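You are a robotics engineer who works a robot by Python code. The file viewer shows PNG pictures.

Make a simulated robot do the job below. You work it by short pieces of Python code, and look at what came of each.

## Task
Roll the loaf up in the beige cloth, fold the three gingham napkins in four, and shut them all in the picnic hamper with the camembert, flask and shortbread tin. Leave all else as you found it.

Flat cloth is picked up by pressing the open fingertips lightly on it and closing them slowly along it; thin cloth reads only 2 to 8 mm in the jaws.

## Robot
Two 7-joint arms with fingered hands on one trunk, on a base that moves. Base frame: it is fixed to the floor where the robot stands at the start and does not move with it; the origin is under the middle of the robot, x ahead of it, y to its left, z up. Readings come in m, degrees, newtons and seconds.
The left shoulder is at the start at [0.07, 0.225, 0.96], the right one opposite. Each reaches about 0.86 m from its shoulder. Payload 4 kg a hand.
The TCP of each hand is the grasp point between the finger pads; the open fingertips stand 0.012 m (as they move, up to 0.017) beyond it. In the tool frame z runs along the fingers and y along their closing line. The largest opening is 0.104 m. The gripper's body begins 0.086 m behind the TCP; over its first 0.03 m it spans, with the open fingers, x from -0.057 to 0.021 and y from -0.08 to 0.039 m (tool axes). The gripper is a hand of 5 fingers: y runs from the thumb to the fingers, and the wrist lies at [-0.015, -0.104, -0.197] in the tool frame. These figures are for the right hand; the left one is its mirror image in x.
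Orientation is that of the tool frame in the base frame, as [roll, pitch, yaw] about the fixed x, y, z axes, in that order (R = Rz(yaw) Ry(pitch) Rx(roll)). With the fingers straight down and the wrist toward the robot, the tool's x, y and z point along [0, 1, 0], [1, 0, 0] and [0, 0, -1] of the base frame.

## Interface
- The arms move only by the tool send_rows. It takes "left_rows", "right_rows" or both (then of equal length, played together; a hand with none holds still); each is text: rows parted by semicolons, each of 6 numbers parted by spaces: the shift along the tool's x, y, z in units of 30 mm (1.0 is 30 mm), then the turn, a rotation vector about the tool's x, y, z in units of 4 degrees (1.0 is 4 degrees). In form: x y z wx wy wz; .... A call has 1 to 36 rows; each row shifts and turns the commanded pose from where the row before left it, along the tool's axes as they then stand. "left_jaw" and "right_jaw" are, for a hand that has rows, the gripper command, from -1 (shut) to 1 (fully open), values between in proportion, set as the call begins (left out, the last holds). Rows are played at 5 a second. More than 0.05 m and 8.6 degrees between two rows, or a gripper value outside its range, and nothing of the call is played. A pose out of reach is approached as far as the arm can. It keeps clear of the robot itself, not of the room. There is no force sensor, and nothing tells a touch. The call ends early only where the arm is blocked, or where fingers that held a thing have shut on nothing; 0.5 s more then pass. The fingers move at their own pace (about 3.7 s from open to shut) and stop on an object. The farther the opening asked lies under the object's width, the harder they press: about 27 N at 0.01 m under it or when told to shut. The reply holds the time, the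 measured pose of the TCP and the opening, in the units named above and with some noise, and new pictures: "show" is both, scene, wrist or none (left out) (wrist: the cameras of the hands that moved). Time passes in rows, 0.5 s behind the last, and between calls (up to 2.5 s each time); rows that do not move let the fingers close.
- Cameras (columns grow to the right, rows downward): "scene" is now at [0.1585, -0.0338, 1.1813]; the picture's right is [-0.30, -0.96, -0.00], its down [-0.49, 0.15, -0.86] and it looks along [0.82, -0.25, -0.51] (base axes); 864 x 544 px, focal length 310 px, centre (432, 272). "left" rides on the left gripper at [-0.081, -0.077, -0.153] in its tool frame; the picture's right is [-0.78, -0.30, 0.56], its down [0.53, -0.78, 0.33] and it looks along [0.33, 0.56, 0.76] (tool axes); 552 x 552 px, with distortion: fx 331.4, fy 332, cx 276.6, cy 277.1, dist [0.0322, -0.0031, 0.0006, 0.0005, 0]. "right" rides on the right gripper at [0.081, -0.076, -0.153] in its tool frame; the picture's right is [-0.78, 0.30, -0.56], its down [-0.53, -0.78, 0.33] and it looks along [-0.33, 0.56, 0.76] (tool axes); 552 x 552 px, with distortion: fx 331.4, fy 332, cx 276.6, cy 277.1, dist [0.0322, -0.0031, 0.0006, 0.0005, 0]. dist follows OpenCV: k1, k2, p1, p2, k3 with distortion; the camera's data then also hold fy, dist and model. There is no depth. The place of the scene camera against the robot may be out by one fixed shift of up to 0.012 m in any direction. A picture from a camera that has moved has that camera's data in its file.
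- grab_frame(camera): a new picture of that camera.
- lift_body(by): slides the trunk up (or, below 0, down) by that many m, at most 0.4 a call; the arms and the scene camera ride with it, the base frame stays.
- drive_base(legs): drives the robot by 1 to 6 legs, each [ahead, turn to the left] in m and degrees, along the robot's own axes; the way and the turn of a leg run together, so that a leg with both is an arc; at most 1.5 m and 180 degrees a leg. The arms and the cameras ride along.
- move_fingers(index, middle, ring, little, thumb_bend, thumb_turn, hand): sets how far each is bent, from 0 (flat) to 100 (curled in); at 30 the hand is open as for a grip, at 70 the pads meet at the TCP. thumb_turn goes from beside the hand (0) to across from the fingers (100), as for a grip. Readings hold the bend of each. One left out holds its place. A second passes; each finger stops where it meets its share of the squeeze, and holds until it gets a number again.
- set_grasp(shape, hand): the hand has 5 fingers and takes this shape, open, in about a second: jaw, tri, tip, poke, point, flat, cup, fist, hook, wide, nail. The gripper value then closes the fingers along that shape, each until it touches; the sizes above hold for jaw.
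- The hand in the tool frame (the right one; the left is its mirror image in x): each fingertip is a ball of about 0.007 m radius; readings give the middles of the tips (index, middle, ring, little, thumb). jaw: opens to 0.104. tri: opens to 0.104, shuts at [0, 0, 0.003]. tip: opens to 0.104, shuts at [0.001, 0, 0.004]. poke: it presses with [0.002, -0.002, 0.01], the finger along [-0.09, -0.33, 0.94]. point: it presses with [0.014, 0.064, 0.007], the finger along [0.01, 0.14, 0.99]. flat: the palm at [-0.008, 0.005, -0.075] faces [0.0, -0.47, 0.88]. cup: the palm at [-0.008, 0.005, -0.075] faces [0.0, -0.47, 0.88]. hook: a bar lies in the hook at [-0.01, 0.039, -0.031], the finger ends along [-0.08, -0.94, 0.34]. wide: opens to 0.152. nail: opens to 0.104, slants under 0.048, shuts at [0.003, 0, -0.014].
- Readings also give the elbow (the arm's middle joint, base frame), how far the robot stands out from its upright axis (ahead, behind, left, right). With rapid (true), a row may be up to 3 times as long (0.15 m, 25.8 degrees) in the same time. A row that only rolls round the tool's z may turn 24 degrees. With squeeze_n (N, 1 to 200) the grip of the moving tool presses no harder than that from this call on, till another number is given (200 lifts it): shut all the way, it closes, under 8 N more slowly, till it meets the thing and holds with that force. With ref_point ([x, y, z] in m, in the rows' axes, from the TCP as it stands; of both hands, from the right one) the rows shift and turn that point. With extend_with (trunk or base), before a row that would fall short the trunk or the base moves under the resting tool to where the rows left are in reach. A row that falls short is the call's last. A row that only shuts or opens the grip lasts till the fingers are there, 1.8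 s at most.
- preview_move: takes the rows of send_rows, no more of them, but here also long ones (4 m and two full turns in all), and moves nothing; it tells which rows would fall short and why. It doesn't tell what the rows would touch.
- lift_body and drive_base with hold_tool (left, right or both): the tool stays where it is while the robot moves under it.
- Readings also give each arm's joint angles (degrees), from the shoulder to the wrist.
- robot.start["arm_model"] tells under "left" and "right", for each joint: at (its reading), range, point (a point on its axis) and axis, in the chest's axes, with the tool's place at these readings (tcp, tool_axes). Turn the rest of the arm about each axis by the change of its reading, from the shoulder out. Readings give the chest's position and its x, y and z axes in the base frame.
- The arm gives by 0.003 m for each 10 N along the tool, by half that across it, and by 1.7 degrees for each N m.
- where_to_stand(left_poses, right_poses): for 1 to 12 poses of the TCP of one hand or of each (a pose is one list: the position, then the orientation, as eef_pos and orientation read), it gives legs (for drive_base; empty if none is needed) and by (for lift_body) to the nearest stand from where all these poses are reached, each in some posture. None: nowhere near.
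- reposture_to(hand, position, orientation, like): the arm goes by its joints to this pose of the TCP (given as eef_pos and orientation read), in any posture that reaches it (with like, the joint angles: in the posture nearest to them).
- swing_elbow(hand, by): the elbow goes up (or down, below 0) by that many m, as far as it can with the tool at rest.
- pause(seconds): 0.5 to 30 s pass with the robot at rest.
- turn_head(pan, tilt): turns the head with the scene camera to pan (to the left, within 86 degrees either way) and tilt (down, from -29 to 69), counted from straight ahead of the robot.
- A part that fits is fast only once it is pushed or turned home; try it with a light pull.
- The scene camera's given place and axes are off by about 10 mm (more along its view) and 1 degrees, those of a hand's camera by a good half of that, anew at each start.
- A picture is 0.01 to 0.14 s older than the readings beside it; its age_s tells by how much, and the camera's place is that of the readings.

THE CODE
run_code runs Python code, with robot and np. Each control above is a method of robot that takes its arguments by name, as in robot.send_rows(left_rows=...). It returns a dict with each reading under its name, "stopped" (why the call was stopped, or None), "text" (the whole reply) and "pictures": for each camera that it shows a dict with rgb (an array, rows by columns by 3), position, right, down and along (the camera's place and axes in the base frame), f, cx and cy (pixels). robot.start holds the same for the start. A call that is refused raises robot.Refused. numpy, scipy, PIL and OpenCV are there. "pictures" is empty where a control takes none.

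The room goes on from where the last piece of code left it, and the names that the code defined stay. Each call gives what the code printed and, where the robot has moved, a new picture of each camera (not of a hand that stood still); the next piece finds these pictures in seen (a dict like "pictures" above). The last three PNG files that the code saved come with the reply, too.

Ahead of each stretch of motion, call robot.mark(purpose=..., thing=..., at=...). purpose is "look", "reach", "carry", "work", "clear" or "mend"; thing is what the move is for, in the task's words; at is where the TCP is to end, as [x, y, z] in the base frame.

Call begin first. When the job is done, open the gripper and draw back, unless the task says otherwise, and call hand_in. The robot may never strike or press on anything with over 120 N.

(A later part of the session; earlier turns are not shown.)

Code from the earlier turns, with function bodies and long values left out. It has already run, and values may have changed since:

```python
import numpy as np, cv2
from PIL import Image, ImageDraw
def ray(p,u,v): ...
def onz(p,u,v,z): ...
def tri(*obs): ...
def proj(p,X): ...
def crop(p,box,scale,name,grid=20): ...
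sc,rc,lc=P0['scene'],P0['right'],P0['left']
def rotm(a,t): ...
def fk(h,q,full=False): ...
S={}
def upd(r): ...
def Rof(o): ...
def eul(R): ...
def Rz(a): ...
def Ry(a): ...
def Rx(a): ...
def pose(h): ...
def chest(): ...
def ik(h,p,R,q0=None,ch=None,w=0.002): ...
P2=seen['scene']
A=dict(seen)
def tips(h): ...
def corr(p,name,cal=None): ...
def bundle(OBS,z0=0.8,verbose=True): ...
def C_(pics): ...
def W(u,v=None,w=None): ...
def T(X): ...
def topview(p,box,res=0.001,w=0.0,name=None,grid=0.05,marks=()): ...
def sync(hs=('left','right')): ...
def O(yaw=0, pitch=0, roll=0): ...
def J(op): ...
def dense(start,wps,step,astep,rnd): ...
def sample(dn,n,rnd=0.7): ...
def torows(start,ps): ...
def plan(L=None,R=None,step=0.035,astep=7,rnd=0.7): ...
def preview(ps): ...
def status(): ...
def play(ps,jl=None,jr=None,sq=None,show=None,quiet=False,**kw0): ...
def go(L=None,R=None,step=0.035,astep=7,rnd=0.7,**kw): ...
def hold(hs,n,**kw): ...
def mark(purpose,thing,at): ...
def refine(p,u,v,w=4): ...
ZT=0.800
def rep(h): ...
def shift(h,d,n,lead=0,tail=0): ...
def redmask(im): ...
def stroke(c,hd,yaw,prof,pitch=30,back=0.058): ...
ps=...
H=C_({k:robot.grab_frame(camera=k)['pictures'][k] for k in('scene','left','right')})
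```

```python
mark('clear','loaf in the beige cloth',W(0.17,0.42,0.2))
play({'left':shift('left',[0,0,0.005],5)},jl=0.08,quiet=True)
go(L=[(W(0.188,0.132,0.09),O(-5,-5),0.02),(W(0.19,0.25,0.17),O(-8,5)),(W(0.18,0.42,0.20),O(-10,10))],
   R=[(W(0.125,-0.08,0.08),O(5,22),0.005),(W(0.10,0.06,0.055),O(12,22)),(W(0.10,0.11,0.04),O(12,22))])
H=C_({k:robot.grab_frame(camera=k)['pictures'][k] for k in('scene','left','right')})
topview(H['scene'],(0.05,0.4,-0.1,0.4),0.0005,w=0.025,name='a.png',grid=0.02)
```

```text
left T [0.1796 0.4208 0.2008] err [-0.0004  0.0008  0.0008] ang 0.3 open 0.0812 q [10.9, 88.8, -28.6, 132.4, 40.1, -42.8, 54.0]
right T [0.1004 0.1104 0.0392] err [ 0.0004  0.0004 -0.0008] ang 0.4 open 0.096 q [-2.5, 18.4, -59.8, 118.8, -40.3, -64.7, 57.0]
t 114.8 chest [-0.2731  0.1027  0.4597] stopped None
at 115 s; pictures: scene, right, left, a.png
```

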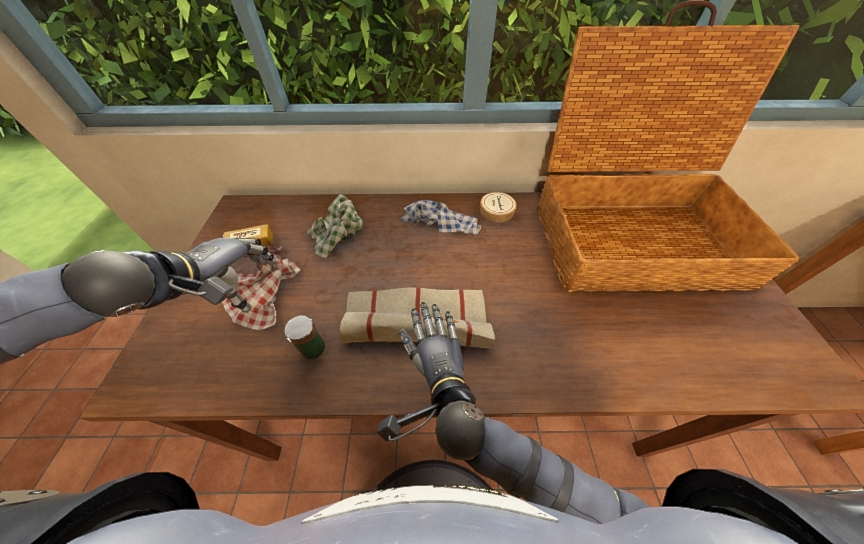

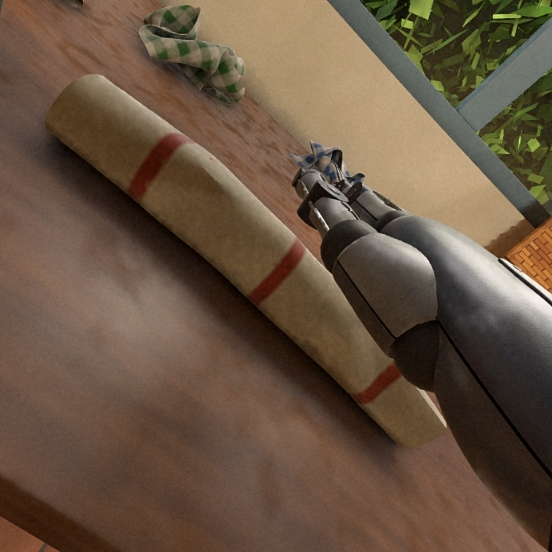

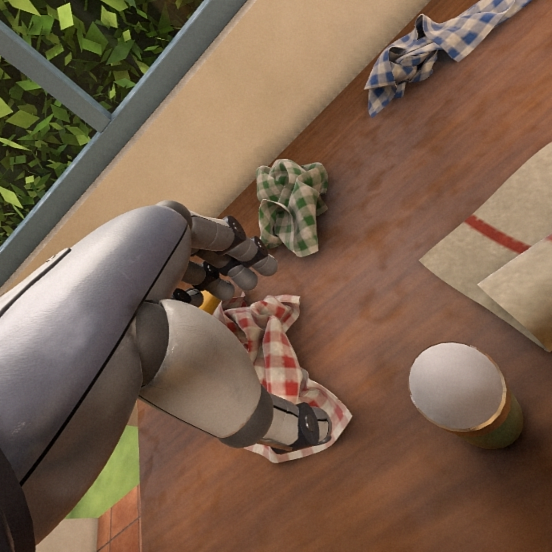

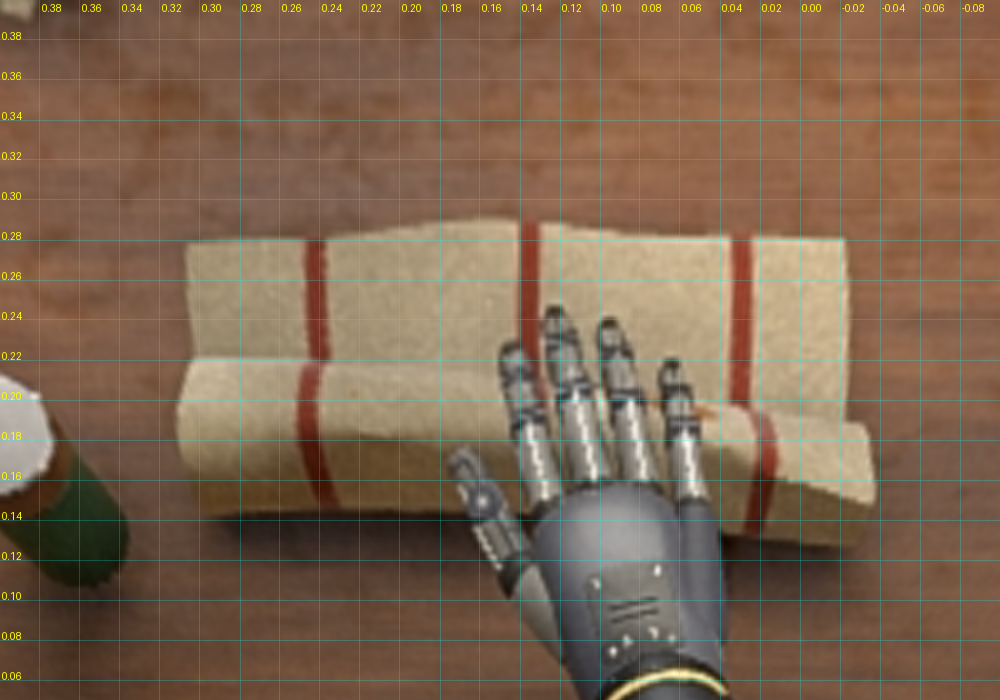

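```python
mark('work','roll the loaf in the beige cloth',W(0.22,0.125,-0.015))
wp=stroke((0.175,0.122),1,10,[(0,-0.009),(0.055,-0.013),(0.11,-0.015)],pitch=22,back=0.066)
play(plan(R=wp,rnd=0.5))
print(S['right_bend']);print(T(tips('right')))
H=C_({k:robot.grab_frame(camera=k)['pictures'][k] for k in('scene',)})
topview(H['scene'],(0.05,0.4,-0.1,0.4),0.0005,w=0.025,name='a.png',grid=0.02)
```

```text
left T [0.1781 0.42   0.2016] err [-0.0019  0.      0.0016] ang 0.2 open 0.0812 q [11.1, 88.6, -28.5, 132.4, 40.2, -43.0, 53.8]
right T [ 0.2196  0.1239 -0.0061] err [0.0006 0.0012 0.0089] ang 2.1 open 0.096 q [10.5, 11.7, -54.5, 95.5, -33.9, -52.2, 62.1]
t 118.4 chest [-0.2753  0.1021  0.4592] stopped None
[0.0, 0.0, 0.0, 0.0, 32.0, 0.0]
[[0.295  0.1479 0.0558]
 [0.3098 0.1275 0.0547]
 [0.3048 0.1043 0.0551]
 [0.2827 0.0775 0.0555]
 [0.2458 0.1668 0.0646]]
at 119 s; pictures: scene, right, a.png
```

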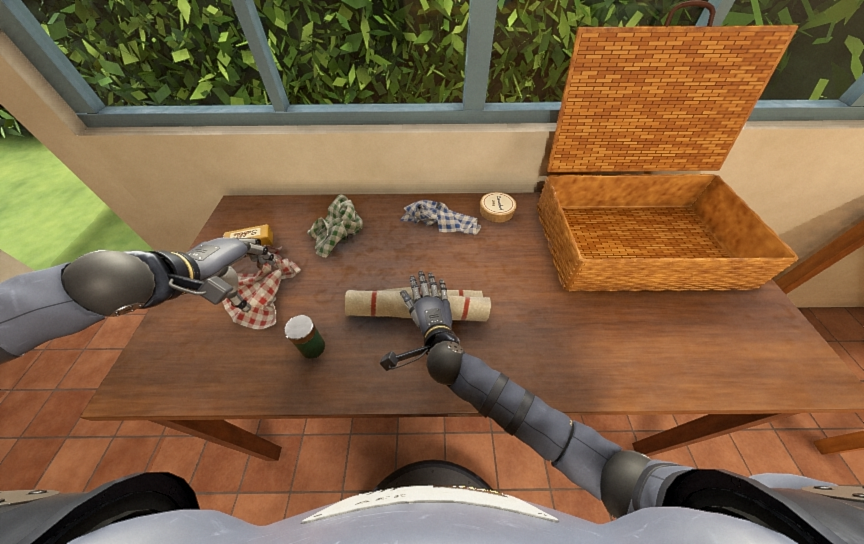

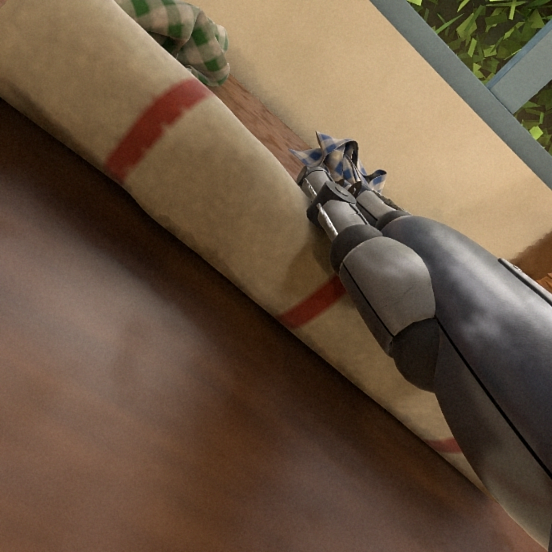

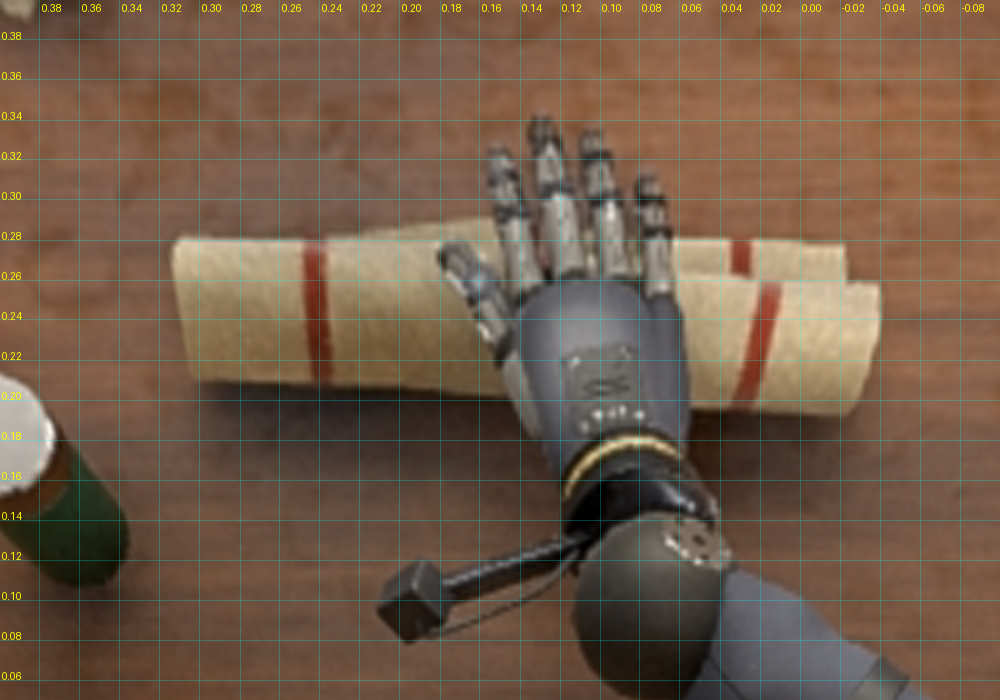

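```python
go(R=[(W(0.218,0.123,0.022),O(10,22),0.012),(W(0.17,0.12,0.026),O(10,22))],step=0.02,quiet=True)
H=C_({k:robot.grab_frame(camera=k)['pictures'][k] for k in('scene','right')})
topview(H['scene'],(0.05,0.4,-0.1,0.4),0.0005,w=0.025,name='a.png',grid=0.02)
```

```text
at 121 s; pictures: scene, right, a.png
```

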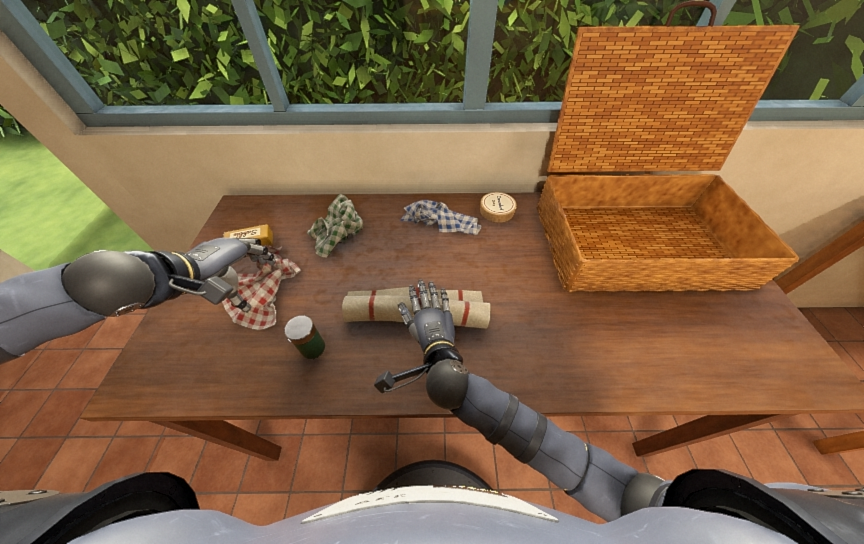

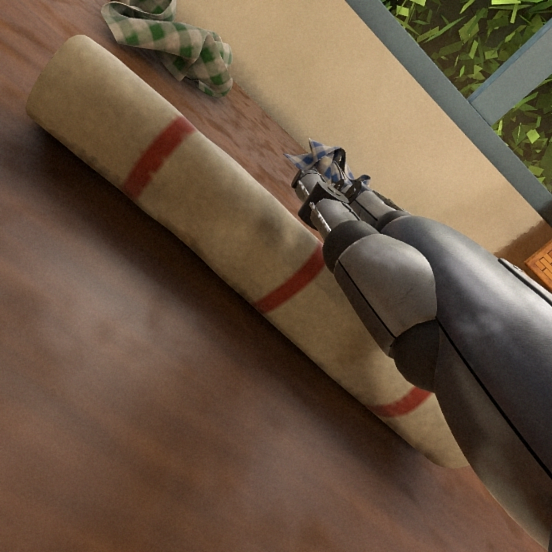

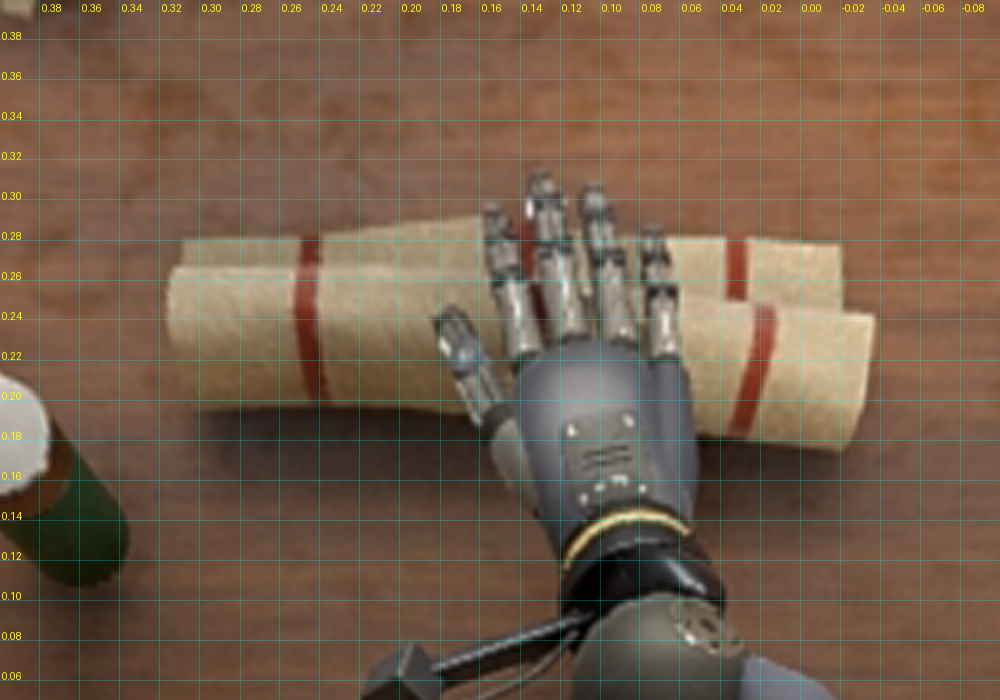

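```python
wp=stroke((0.223,0.120),1,10,[(0,-0.008),(0.06,-0.0055),(0.09,-0.0065),(0.135,-0.010)],pitch=22,back=0.066)
play(plan(R=wp,rnd=0.5))
print(S['right_bend']);print(T(tips('right')))
H=C_({k:robot.grab_frame(camera=k)['pictures'][k] for k in('scene',)})
topview(H['scene'],(0.1,0.45,-0.1,0.4),0.0005,w=0.025,name='a.png',grid=0.02)
```

```text
left T [0.1789 0.4206 0.2011] err [-0.0011  0.0006  0.0011] ang 0.3 open 0.0812 q [11.1, 88.6, -28.5, 132.4, 40.2, -43.0, 53.8]
right T [ 0.2919  0.1227 -0.0065] err [-0.0001  0.0015  0.0035] ang 0.8 open 0.096 q [20.0, 8.5, -52.5, 83.8, -26.1, -48.0, 58.7]
t 125.0 chest [-0.2743  0.1028  0.4593] stopped None
[0.0, 0.0, 0.0, 1.0, 32.0, 0.0]
[[0.3679 0.148  0.0532]
 [0.3838 0.1271 0.0516]
 [0.378  0.1046 0.0538]
 [0.3557 0.0773 0.0556]
 [0.318  0.1685 0.058 ]]
at 125 s; pictures: scene, right, a.png
```

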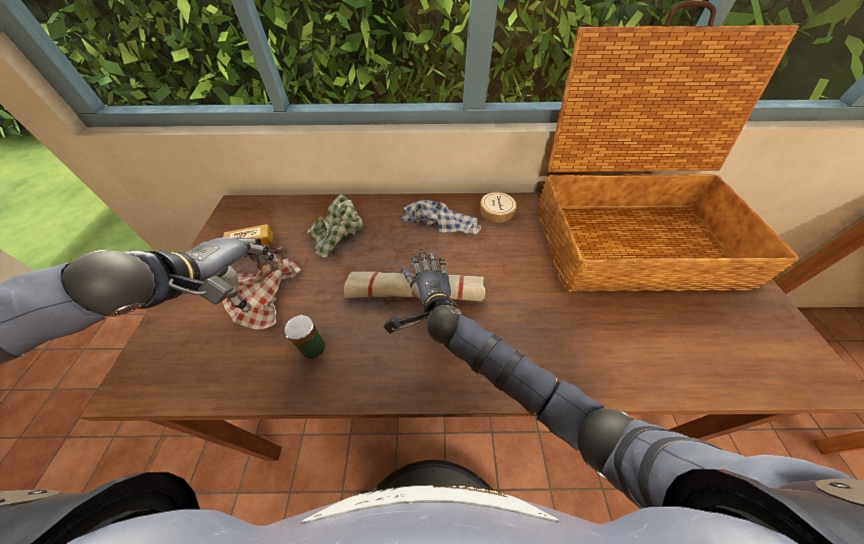

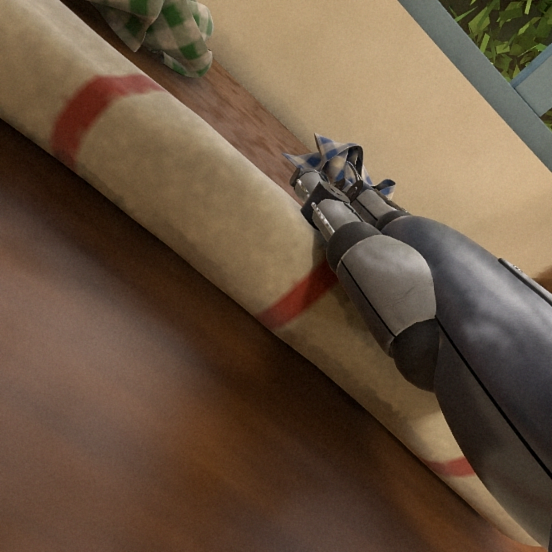

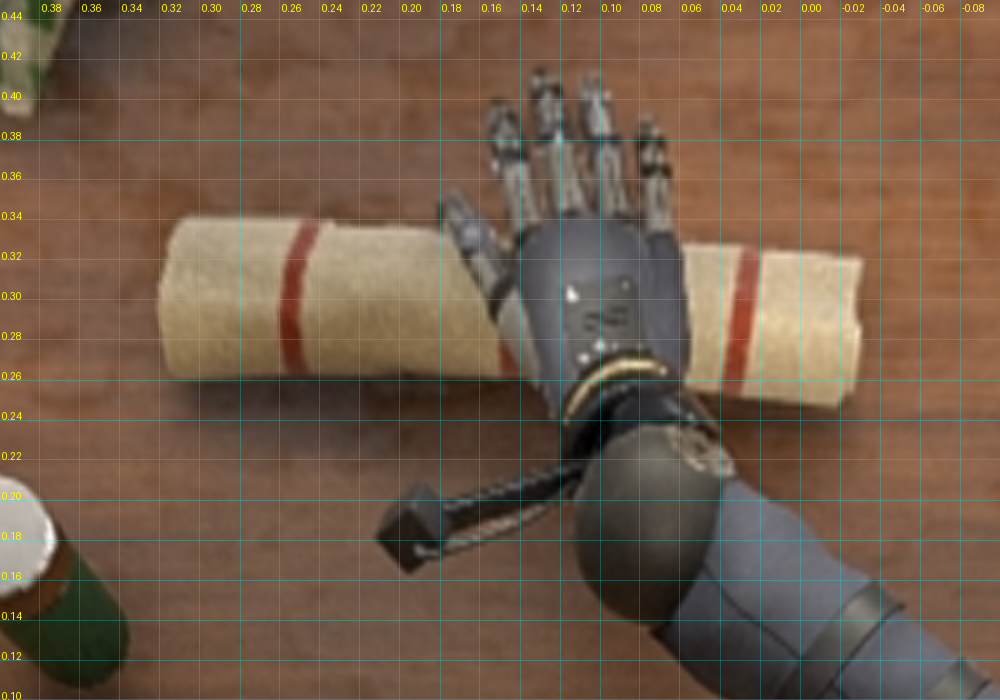

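```python
mark('reach','rolled loaf',W(0.30,0.14,0.03))
go(R=[(W(0.295,0.122,0.03),O(10,22),0.012),(W(0.285,0.125,0.12),O(5,12))],step=0.025,quiet=True)
r=upd(robot.set_grasp(shape='jaw',hand='right'));status()
H=C_({k:robot.grab_frame(camera=k)['pictures'][k] for k in('scene','right','left')})
topview(H['right'],(0.2,0.45,-0.1,0.4),0.0005,w=0.025,name='a.png',grid=0.02)
Image.fromarray(H['left']['rgb']).save('b.png')
```

```text
left T [0.1796 0.4208 0.2007] err [-0.0004  0.0008  0.0007] ang 0.4 open 0.0812 q [11.1, 88.6, -28.6, 132.4, 40.2, -43.0, 53.8]
right T [0.2845 0.1265 0.1195] err [-0.0005  0.0015 -0.0005] ang 0.1 open 0.0977 q [29.6, 4.6, -48.5, 99.4, -8.8, -80.3, 45.4]
t 128.0 chest [-0.2734  0.103   0.4595] stopped None
at 128 s; pictures: scene, right, a.png, b.png
```

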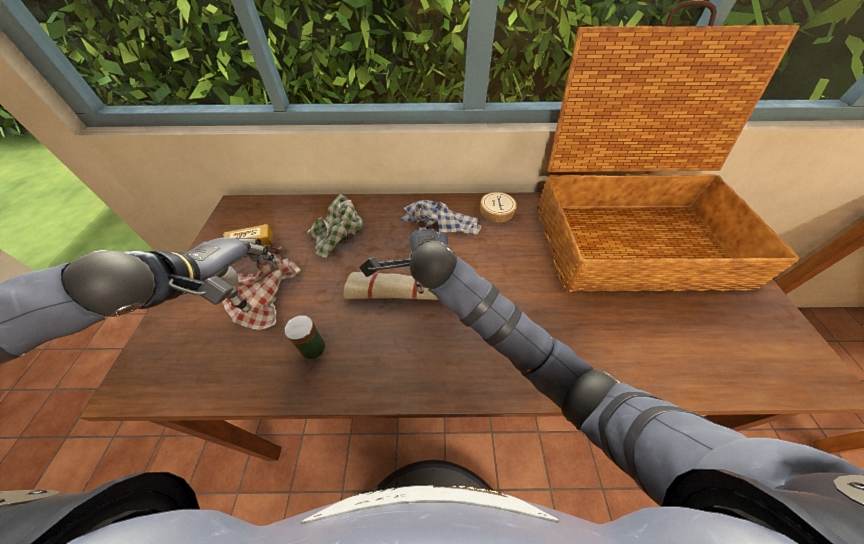

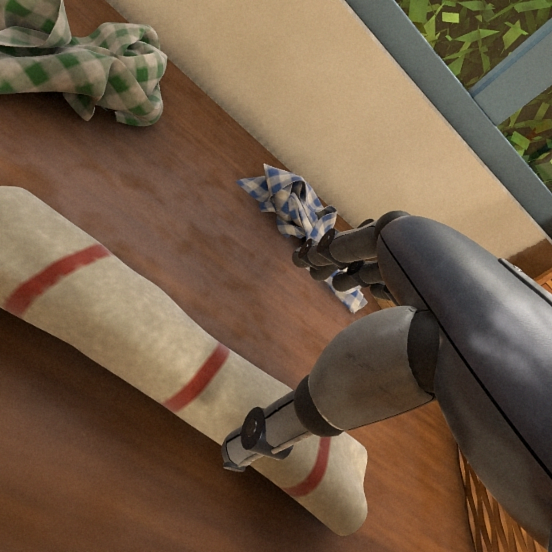

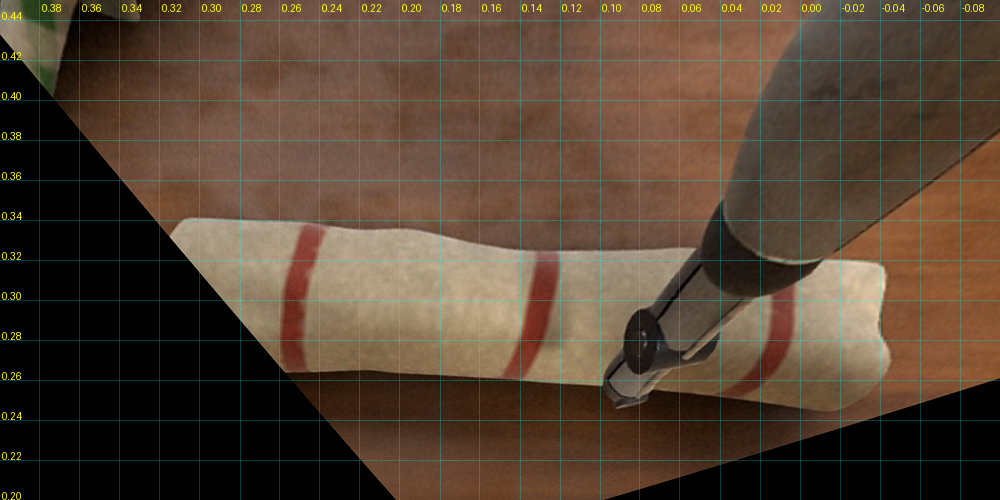

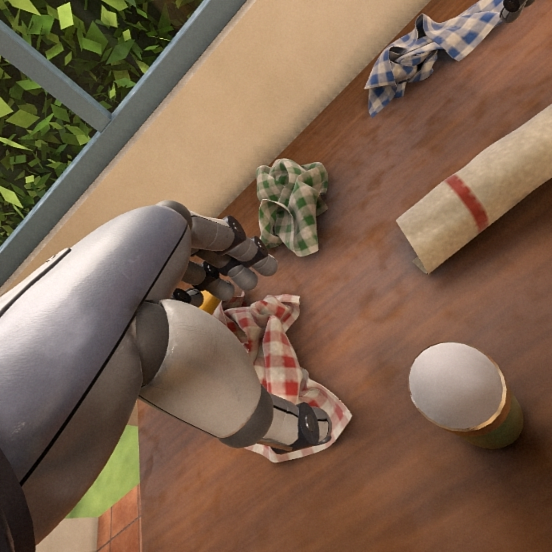

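```python
crop(H['scene'],(520,0,820,310),4,'a.png')
crop(H['left'],(390,320,552,470),5,'b.png',grid=10)
crop(H['scene'],(270,300,340,370),10,'c.png',grid=10)
```

```text
at 128 s; pictures: a.png, b.png, c.png
```

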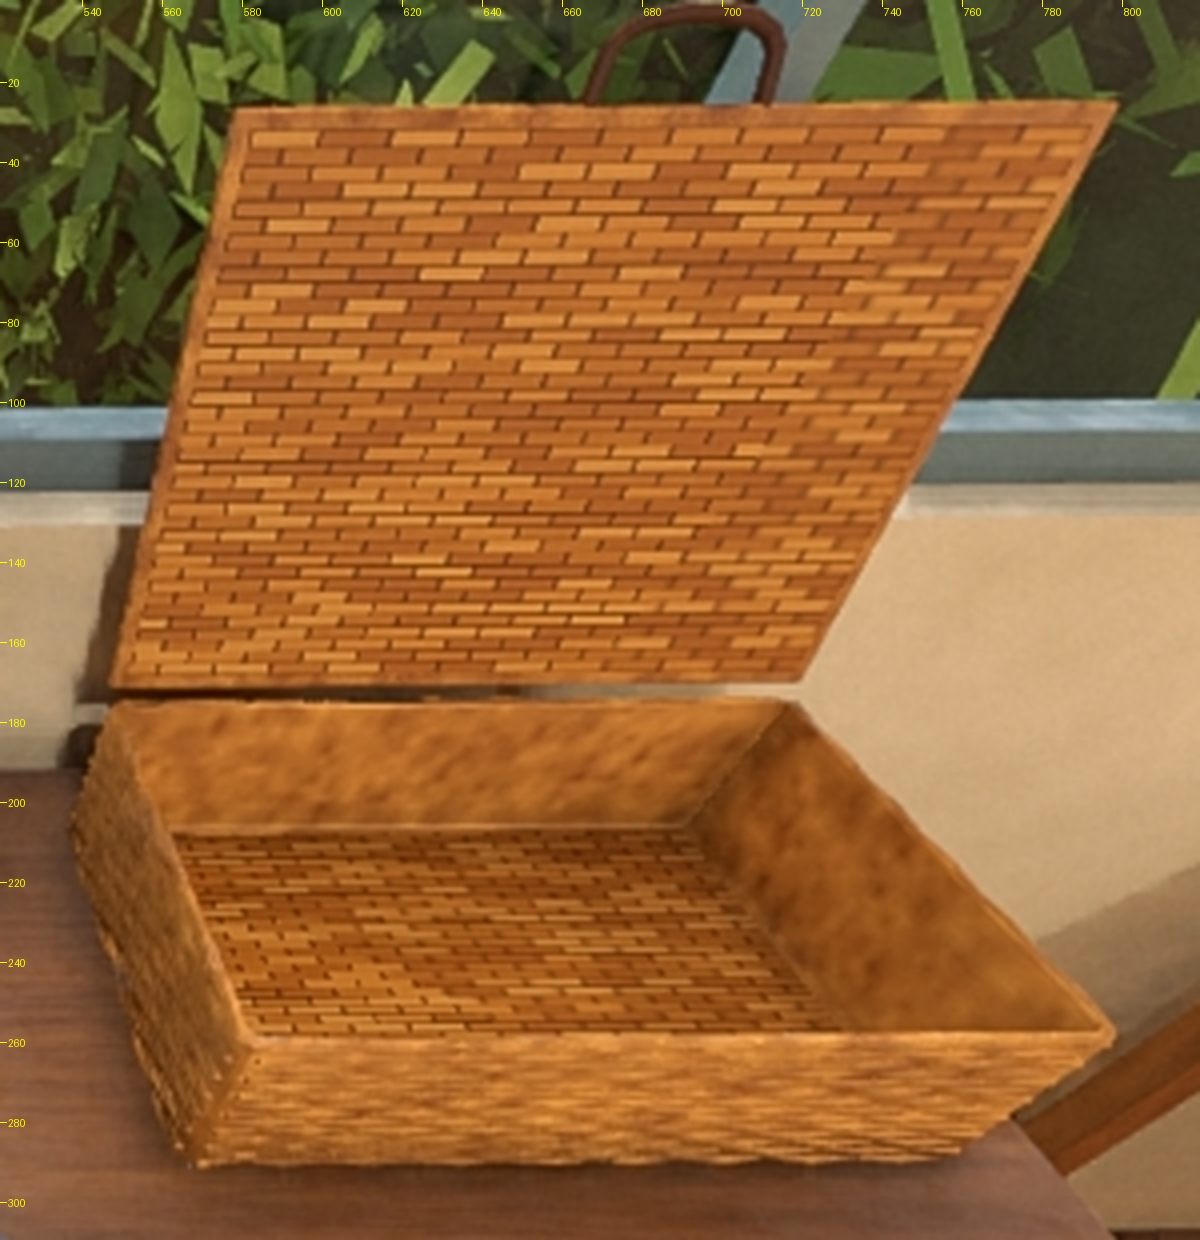

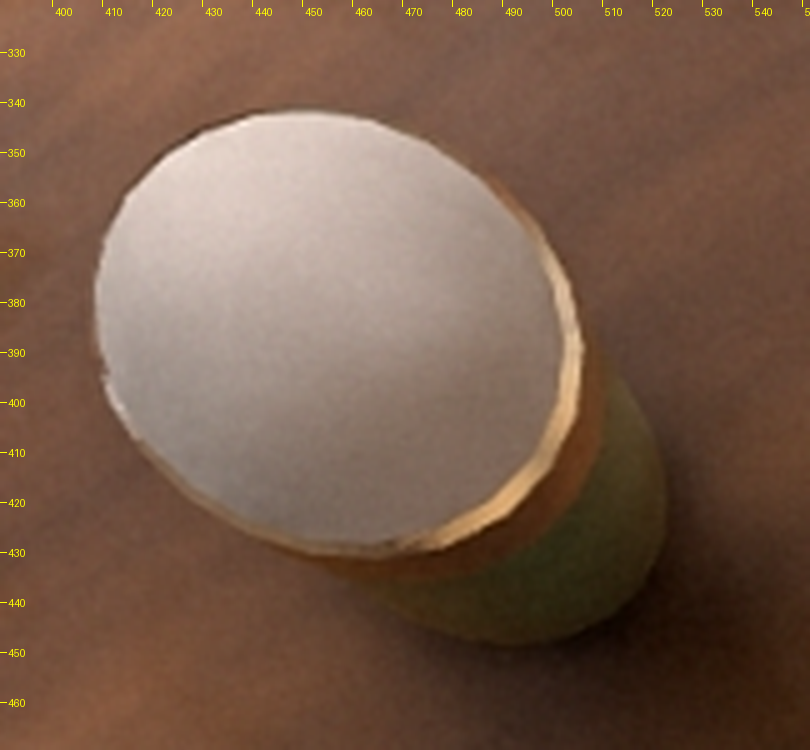

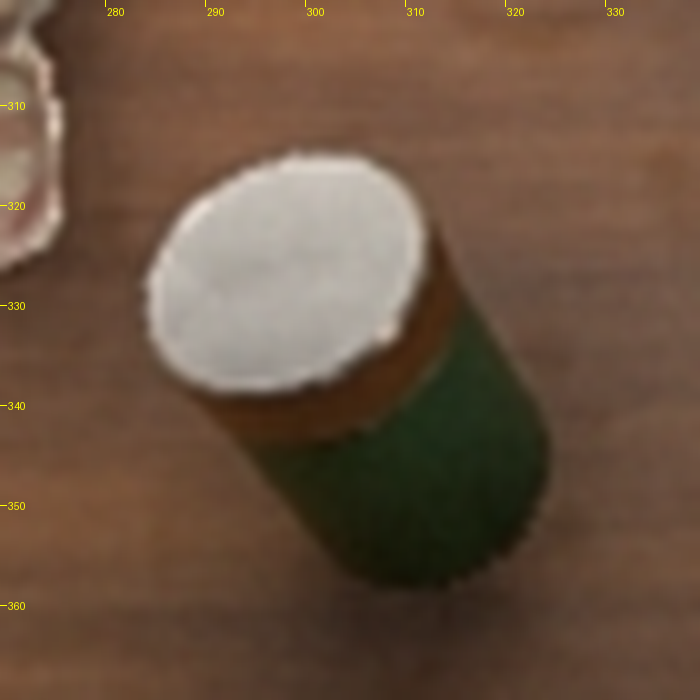

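```python
X,e=tri((H['left'],454.5,384.5),(H['scene'],298,326.5));print('flask top',T(X),e);FL=T(X)
print('dia',np.linalg.norm(onz(H['left'],408.5,379,X[2])-onz(H['left'],505,392,X[2])))
Hs=H['scene']
print('bottom front',T(onz(Hs,567,290,ZT)),T(onz(Hs,760,288,ZT)),'bottom back left',T(onz(Hs,537,205,ZT)))
for w in(0.11,0.12,0.13): print(w,'rim',T(onz(Hs,582,259,ZT+w)),T(onz(Hs,798,256,ZT+w)),T(onz(Hs,547,175,ZT+w)),T(onz(Hs,719,174,ZT+w)))
for w in(0.005,0.01,0.015): print(w,'floor back right',T(onz(Hs,692,206,ZT+w)),T(onz(Hs,563,207,ZT+w)),T(onz(Hs,731,256,ZT+w)))
a=C_(A)
print('lid top corners',T(tri((Hs,578,27),(a['scene'],582,15),(corr(P2,'scene'),258.5,99))[0]),T(tri((Hs,798.5,24.5),(a['scene'],789.5,16),(corr(P2,'scene'),319,84))[0]))
print('lid low',T(tri((Hs,547,171),(a['scene'],551,153),(a['right'],375,94))[0]),T(tri((Hs,720,169),(a['scene'],715,154.5),(a['right'],530,261))[0]))
print('handle top',T(tri((Hs,697,2),(corr(P2,'scene'),288,81.5),(corr(sc,'scene'),676,60))[0]))
```

```text
flask top [0.1419 0.3702 0.0998] [0.0007, 0.0007]
dia 0.05368640758473048
bottom front [ 0.2942 -0.2455  0.    ] [ 0.2948 -0.7407  0.    ] bottom back left [ 0.6277 -0.2408  0.    ]
0.11 rim [ 0.3045 -0.2459  0.11  ] [ 0.3076 -0.7461  0.11  ] [ 0.6307 -0.2423  0.11  ] [ 0.6279 -0.7489  0.11  ]
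0.12 rim [ 0.2961 -0.2396  0.12  ] [ 0.2991 -0.7306  0.12  ] [ 0.6163 -0.2361  0.12  ] [ 0.6135 -0.7333  0.12  ]
0.13 rim [ 0.2876 -0.2332  0.13  ] [ 0.2906 -0.715   0.13  ] [ 0.6018 -0.2298  0.13  ] [ 0.5991 -0.7178  0.13  ]
0.005 floor back right [ 0.6099 -0.7285  0.005 ] [ 0.6108 -0.3186  0.005 ] [ 0.3994 -0.7256  0.005 ]
0.01 floor back right [ 0.604  -0.7221  0.01  ] [ 0.6049 -0.3154  0.01  ] [ 0.3951 -0.7193  0.01  ]
0.015 floor back right [ 0.5981 -0.7158  0.015 ] [ 0.599  -0.3122  0.015 ] [ 0.3908 -0.7129  0.015 ]
lid top corners [ 0.7114 -0.2371  0.4434] [ 0.709  -0.7346  0.4433]
lid low [ 0.6219 -0.2352  0.1288] [ 0.6323 -0.7411  0.1239]
handle top [ 0.7333 -0.494   0.4798]
at 128 s; pictures: none, as the robot has not moved
```

```python
mark('reach','rolled loaf and flask',W(0.293,0.148,0.03))
ps=plan(L=[(W(0.138,0.372,0.14),O(-15,8)),(W(0.1415,0.368,0.068),O(-15,8),0.018)],R=[(W(0.285,0.148,0.08),O(-4,12)),(W(0.2925,0.148,0.029),O(-4,12),0.015)],step=0.025)
print(preview(ps));play(ps,jl=0.085,jr=0.10)
```

```text
every row is in reach
left fingertips at the last pose, as now bent (base frame): [[0.726, -0.726, 0.871], [0.728, -0.709, 0.871], [0.732, -0.692, 0.875], [0.729, -0.678, 0.889], [0.634, -0.704, 0.859]]
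right fingertips at the last pose, as now bent (base frame): [[0.909, -0.909, 0.838], [0.91, -0.925, 0.839], [0.91, -0.943, 0.841], [0.904, -0.959, 0.859], [0.795, -0.914, 0.815]]
left T [0.1417 0.3683 0.0681] err [0.0002 0.0003 0.0001] ang 0.3 open 0.0858 q [2.2, 71.0, -40.1, 127.6, 12.9, -42.0, 56.6]
right T [0.293  0.1491 0.0287] err [ 0.0005  0.0011 -0.0003] ang 0.4 open 0.0977 q [26.5, -1.5, -52.2, 81.2, -21.5, -71.4, 60.0]
t 130.5 chest [-0.2732  0.1029  0.4598] stopped None
at 131 s; pictures: scene, right, left
```

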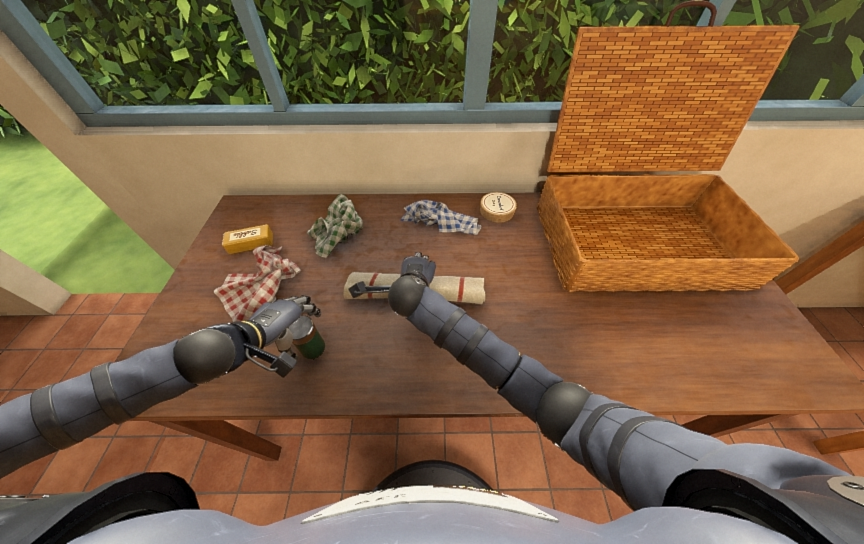

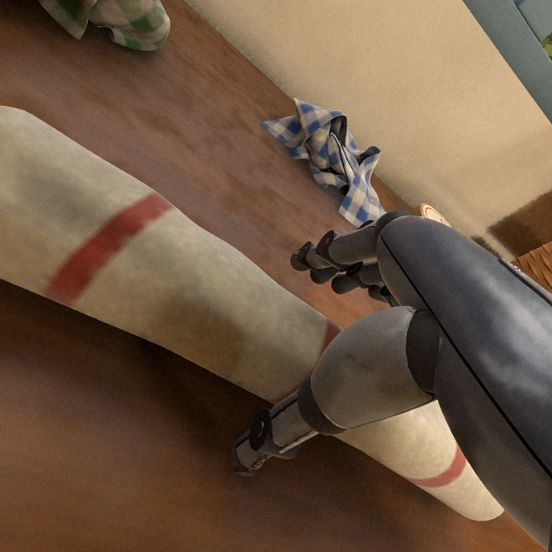

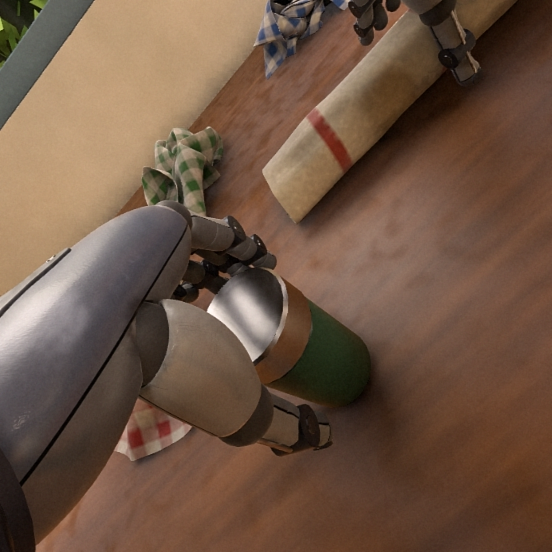

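```python
hold(['left','right'],9,jl=0.035,jr=0.03,sq=12)
mark('carry','rolled loaf and flask',W(0.555,-0.545,0.04))
go(L=[(W(0.1415,0.368,0.12),O(-15,8),0.015),(W(0.19,0.36,0.26),O(-15,8),0.025)],R=[(W(0.2925,0.148,0.07),O(-4,12),0.012),(W(0.22,-0.02,0.21),O(0,10),0.028)])
```

```text
left T [0.1414 0.3686 0.0683] err [-0.0001  0.0006  0.0003] ang 0.2 open 0.0458 q [2.3, 71.0, -40.1, 127.6, 13.1, -42.1, 56.5]
right T [0.2925 0.149  0.0294] err [0.     0.001  0.0004] ang 0.4 open 0.051 q [26.5, -1.5, -52.1, 81.4, -21.4, -71.6, 59.9]
t 133.9 chest [-0.2735  0.103   0.4598] stopped None
left T [0.1904 0.3608 0.2599] err [ 0.0004  0.0008 -0.0001] ang 0.2 open 0.0449 q [31.6, 72.8, -29.8, 135.0, 53.2, -66.6, 41.0]
right T [ 0.2206 -0.0187  0.2102] err [0.0006 0.0013 0.0002] ang 0.2 open 0.0484 q [27.7, 22.9, -35.9, 129.7, 5.9, -100.6, 42.3]
t 137.2 chest [-0.2729  0.1033  0.4591] stopped None
at 137 s; pictures: scene, right, left
```

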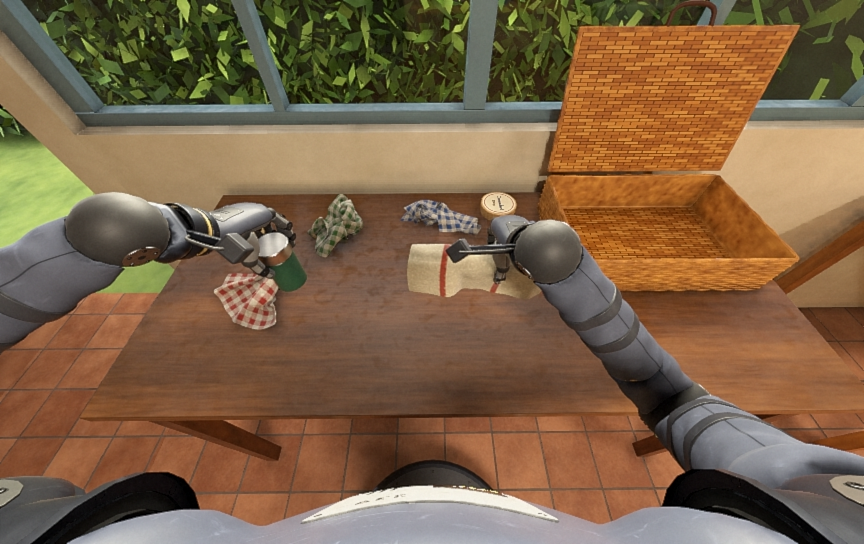

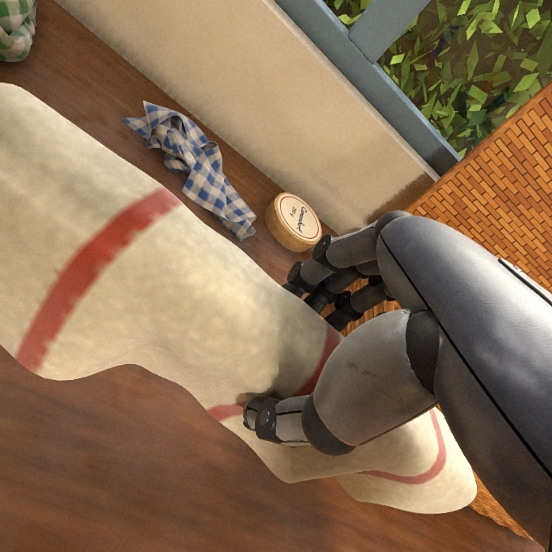

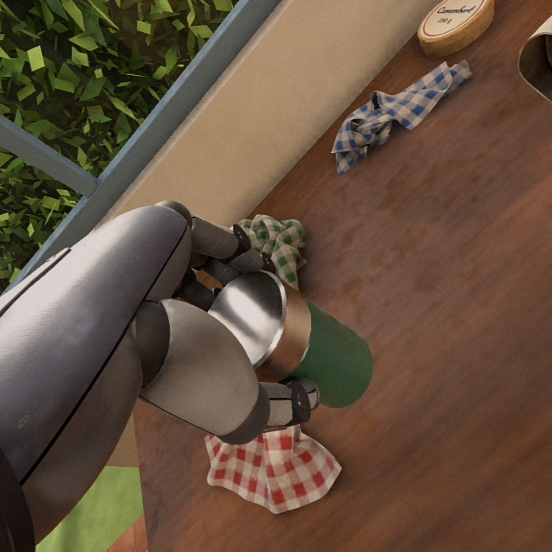

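```python
r=upd(robot.drive_base(legs=[[0,-90],[0.385,0],[0.085,90.3]]));sync();status();print(S['robot x, y, heading'],S['stopped'])
```

```text
left T [ 0.2435 -0.0763  0.26  ] err [0. 0. 0.] ang 0.0 open 0.0447 q [31.7, 72.8, -29.8, 135.0, 53.3, -66.8, 40.9]
right T [ 0.2777 -0.4556  0.2095] err [0. 0. 0.] ang 0.0 open 0.0478 q [27.7, 22.9, -36.0, 129.7, 5.8, -100.6, 42.4]
t 187.3 chest [-0.2167 -0.3393  0.4591] stopped None
[0.3898, -1.4508, 6.2] None
at 187 s; pictures: scene, right, left
```

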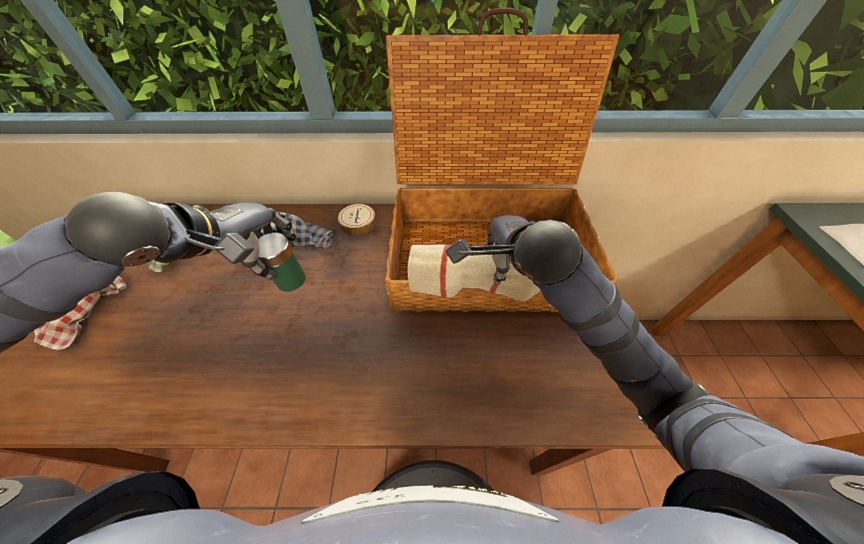

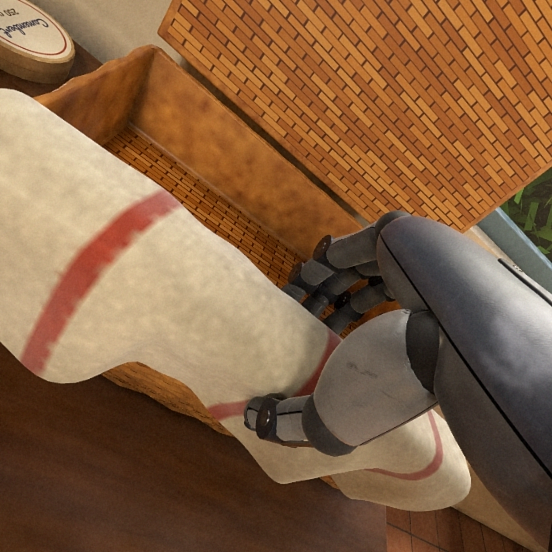

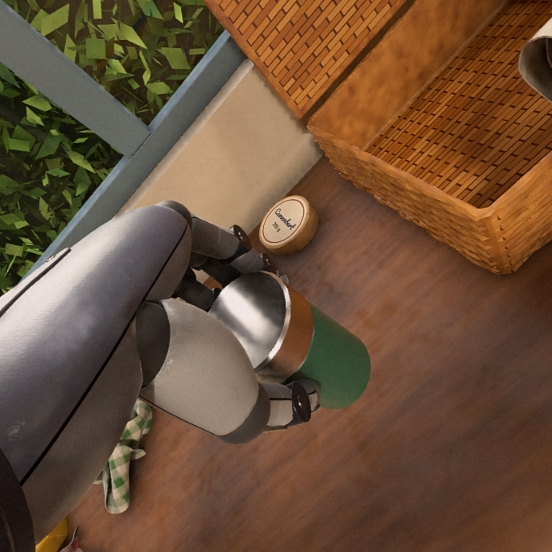

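```python
K=C_(seen)
crop(K['scene'],(320,160,640,330),4,'a.png')
topview(K['scene'],(0.25,0.7,-0.8,-0.0),0.0007,w=0.116,name='b.png',grid=0.05)
topview(K['left'],(0.25,0.7,-0.7,-0.0),0.0007,w=0.008,name='c.png',grid=0.05)
print('roll left end',T(onz(K['scene'],408,265,ZT+0.21)),T(onz(K['right'],470,490,ZT+0.205)),T(pose('right')[0]))
```

```text
roll left end [ 0.2644 -0.2927  0.21  ] [ 0.2592 -0.6275  0.205 ] [ 0.2777 -0.4556  0.2095]
at 187 s; pictures: a.png, b.png, c.png
```

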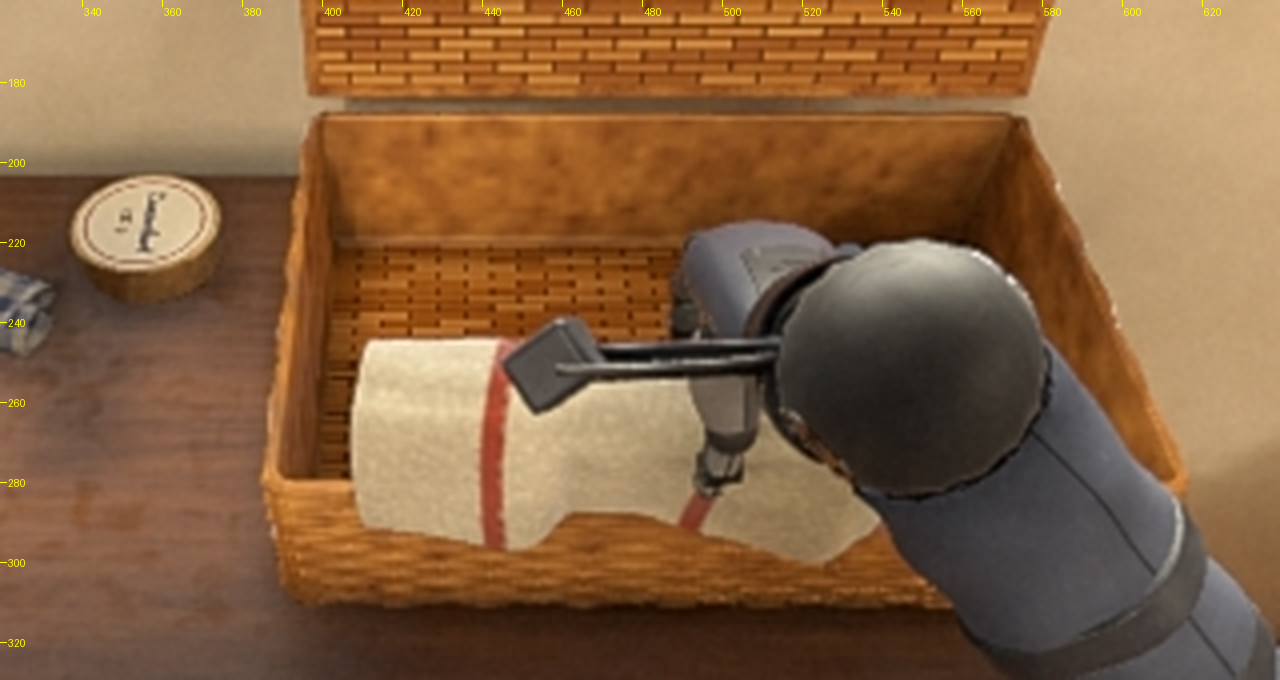

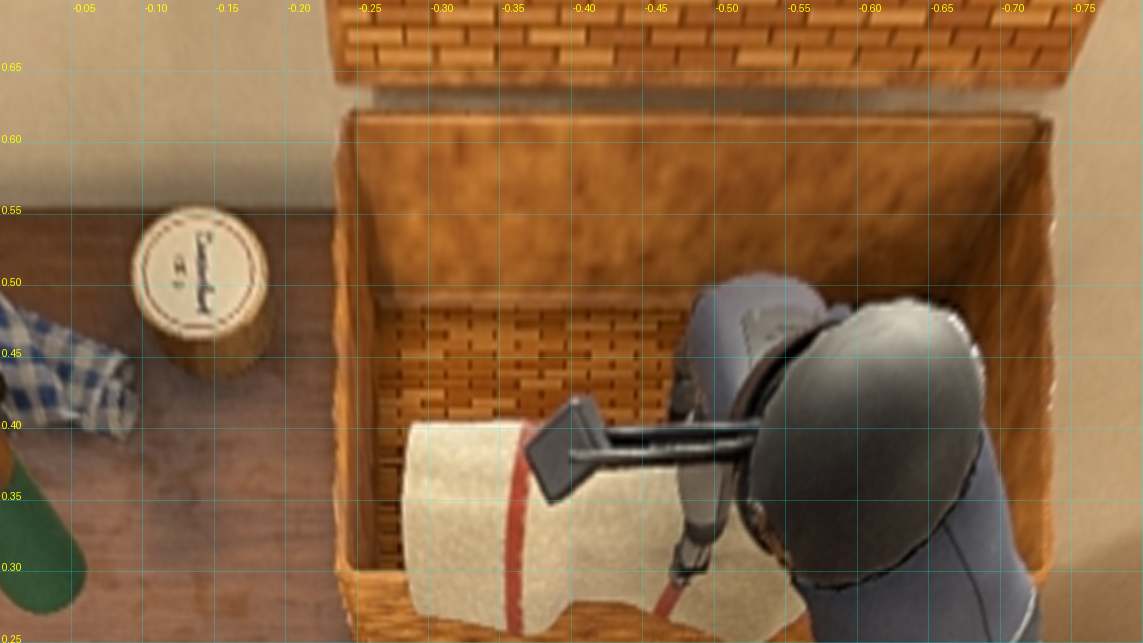

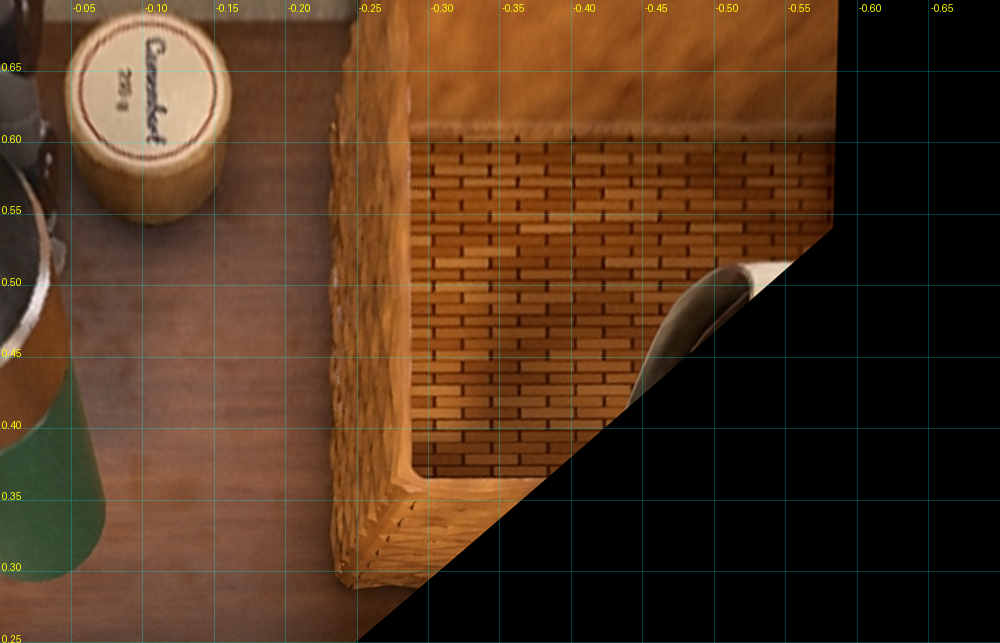

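```python
r=upd(robot.lift_body(by=-0.08,hold_tool='both'));sync();status()
ps=plan(R=[(W(0.36,-0.52,0.225),O(0,11)),(W(0.50,-0.538,0.20),O(0,12)),(W(0.555,-0.538,0.13),O(0,12),0.02),(W(0.556,-0.538,0.10),O(0,12),0.015)],step=0.03)
print(preview(ps));play(ps)
```

```text
left T [ 0.2434 -0.0764  0.2606] err [0. 0. 0.] ang 0.0 open 0.0444 q [46.0, 69.6, -25.9, 133.8, 65.9, -80.2, 38.0]
right T [ 0.277  -0.4561  0.2102] err [0. 0. 0.] ang 0.0 open 0.0478 q [39.5, 18.3, -32.0, 131.6, 12.2, -114.7, 39.8]
t 189.8 chest [-0.217  -0.3394  0.3793] stopped None
every row is in reach
right fingertips at the last pose, as now bent (base frame): [[1.206, -1.567, 0.902], [1.207, -1.584, 0.902], [1.204, -1.601, 0.905], [1.201, -1.616, 0.916], [1.14, -1.579, 0.889]]
left T [ 0.2434 -0.0767  0.2601] err [-0.     -0.0003 -0.0005] ang 0.0 open 0.0441 q [45.9, 69.5, -25.9, 133.8, 65.8, -80.2, 38.1]
right T [ 0.5561 -0.5384  0.1004] err [ 0.0001 -0.0004  0.0004] ang 0.4 open 0.0476 q [52.5, 13.7, -26.5, 62.2, 15.2, -60.5, 19.1]
t 194.4 chest [-0.2169 -0.3394  0.3795] stopped None
at 194 s; pictures: scene, right
```

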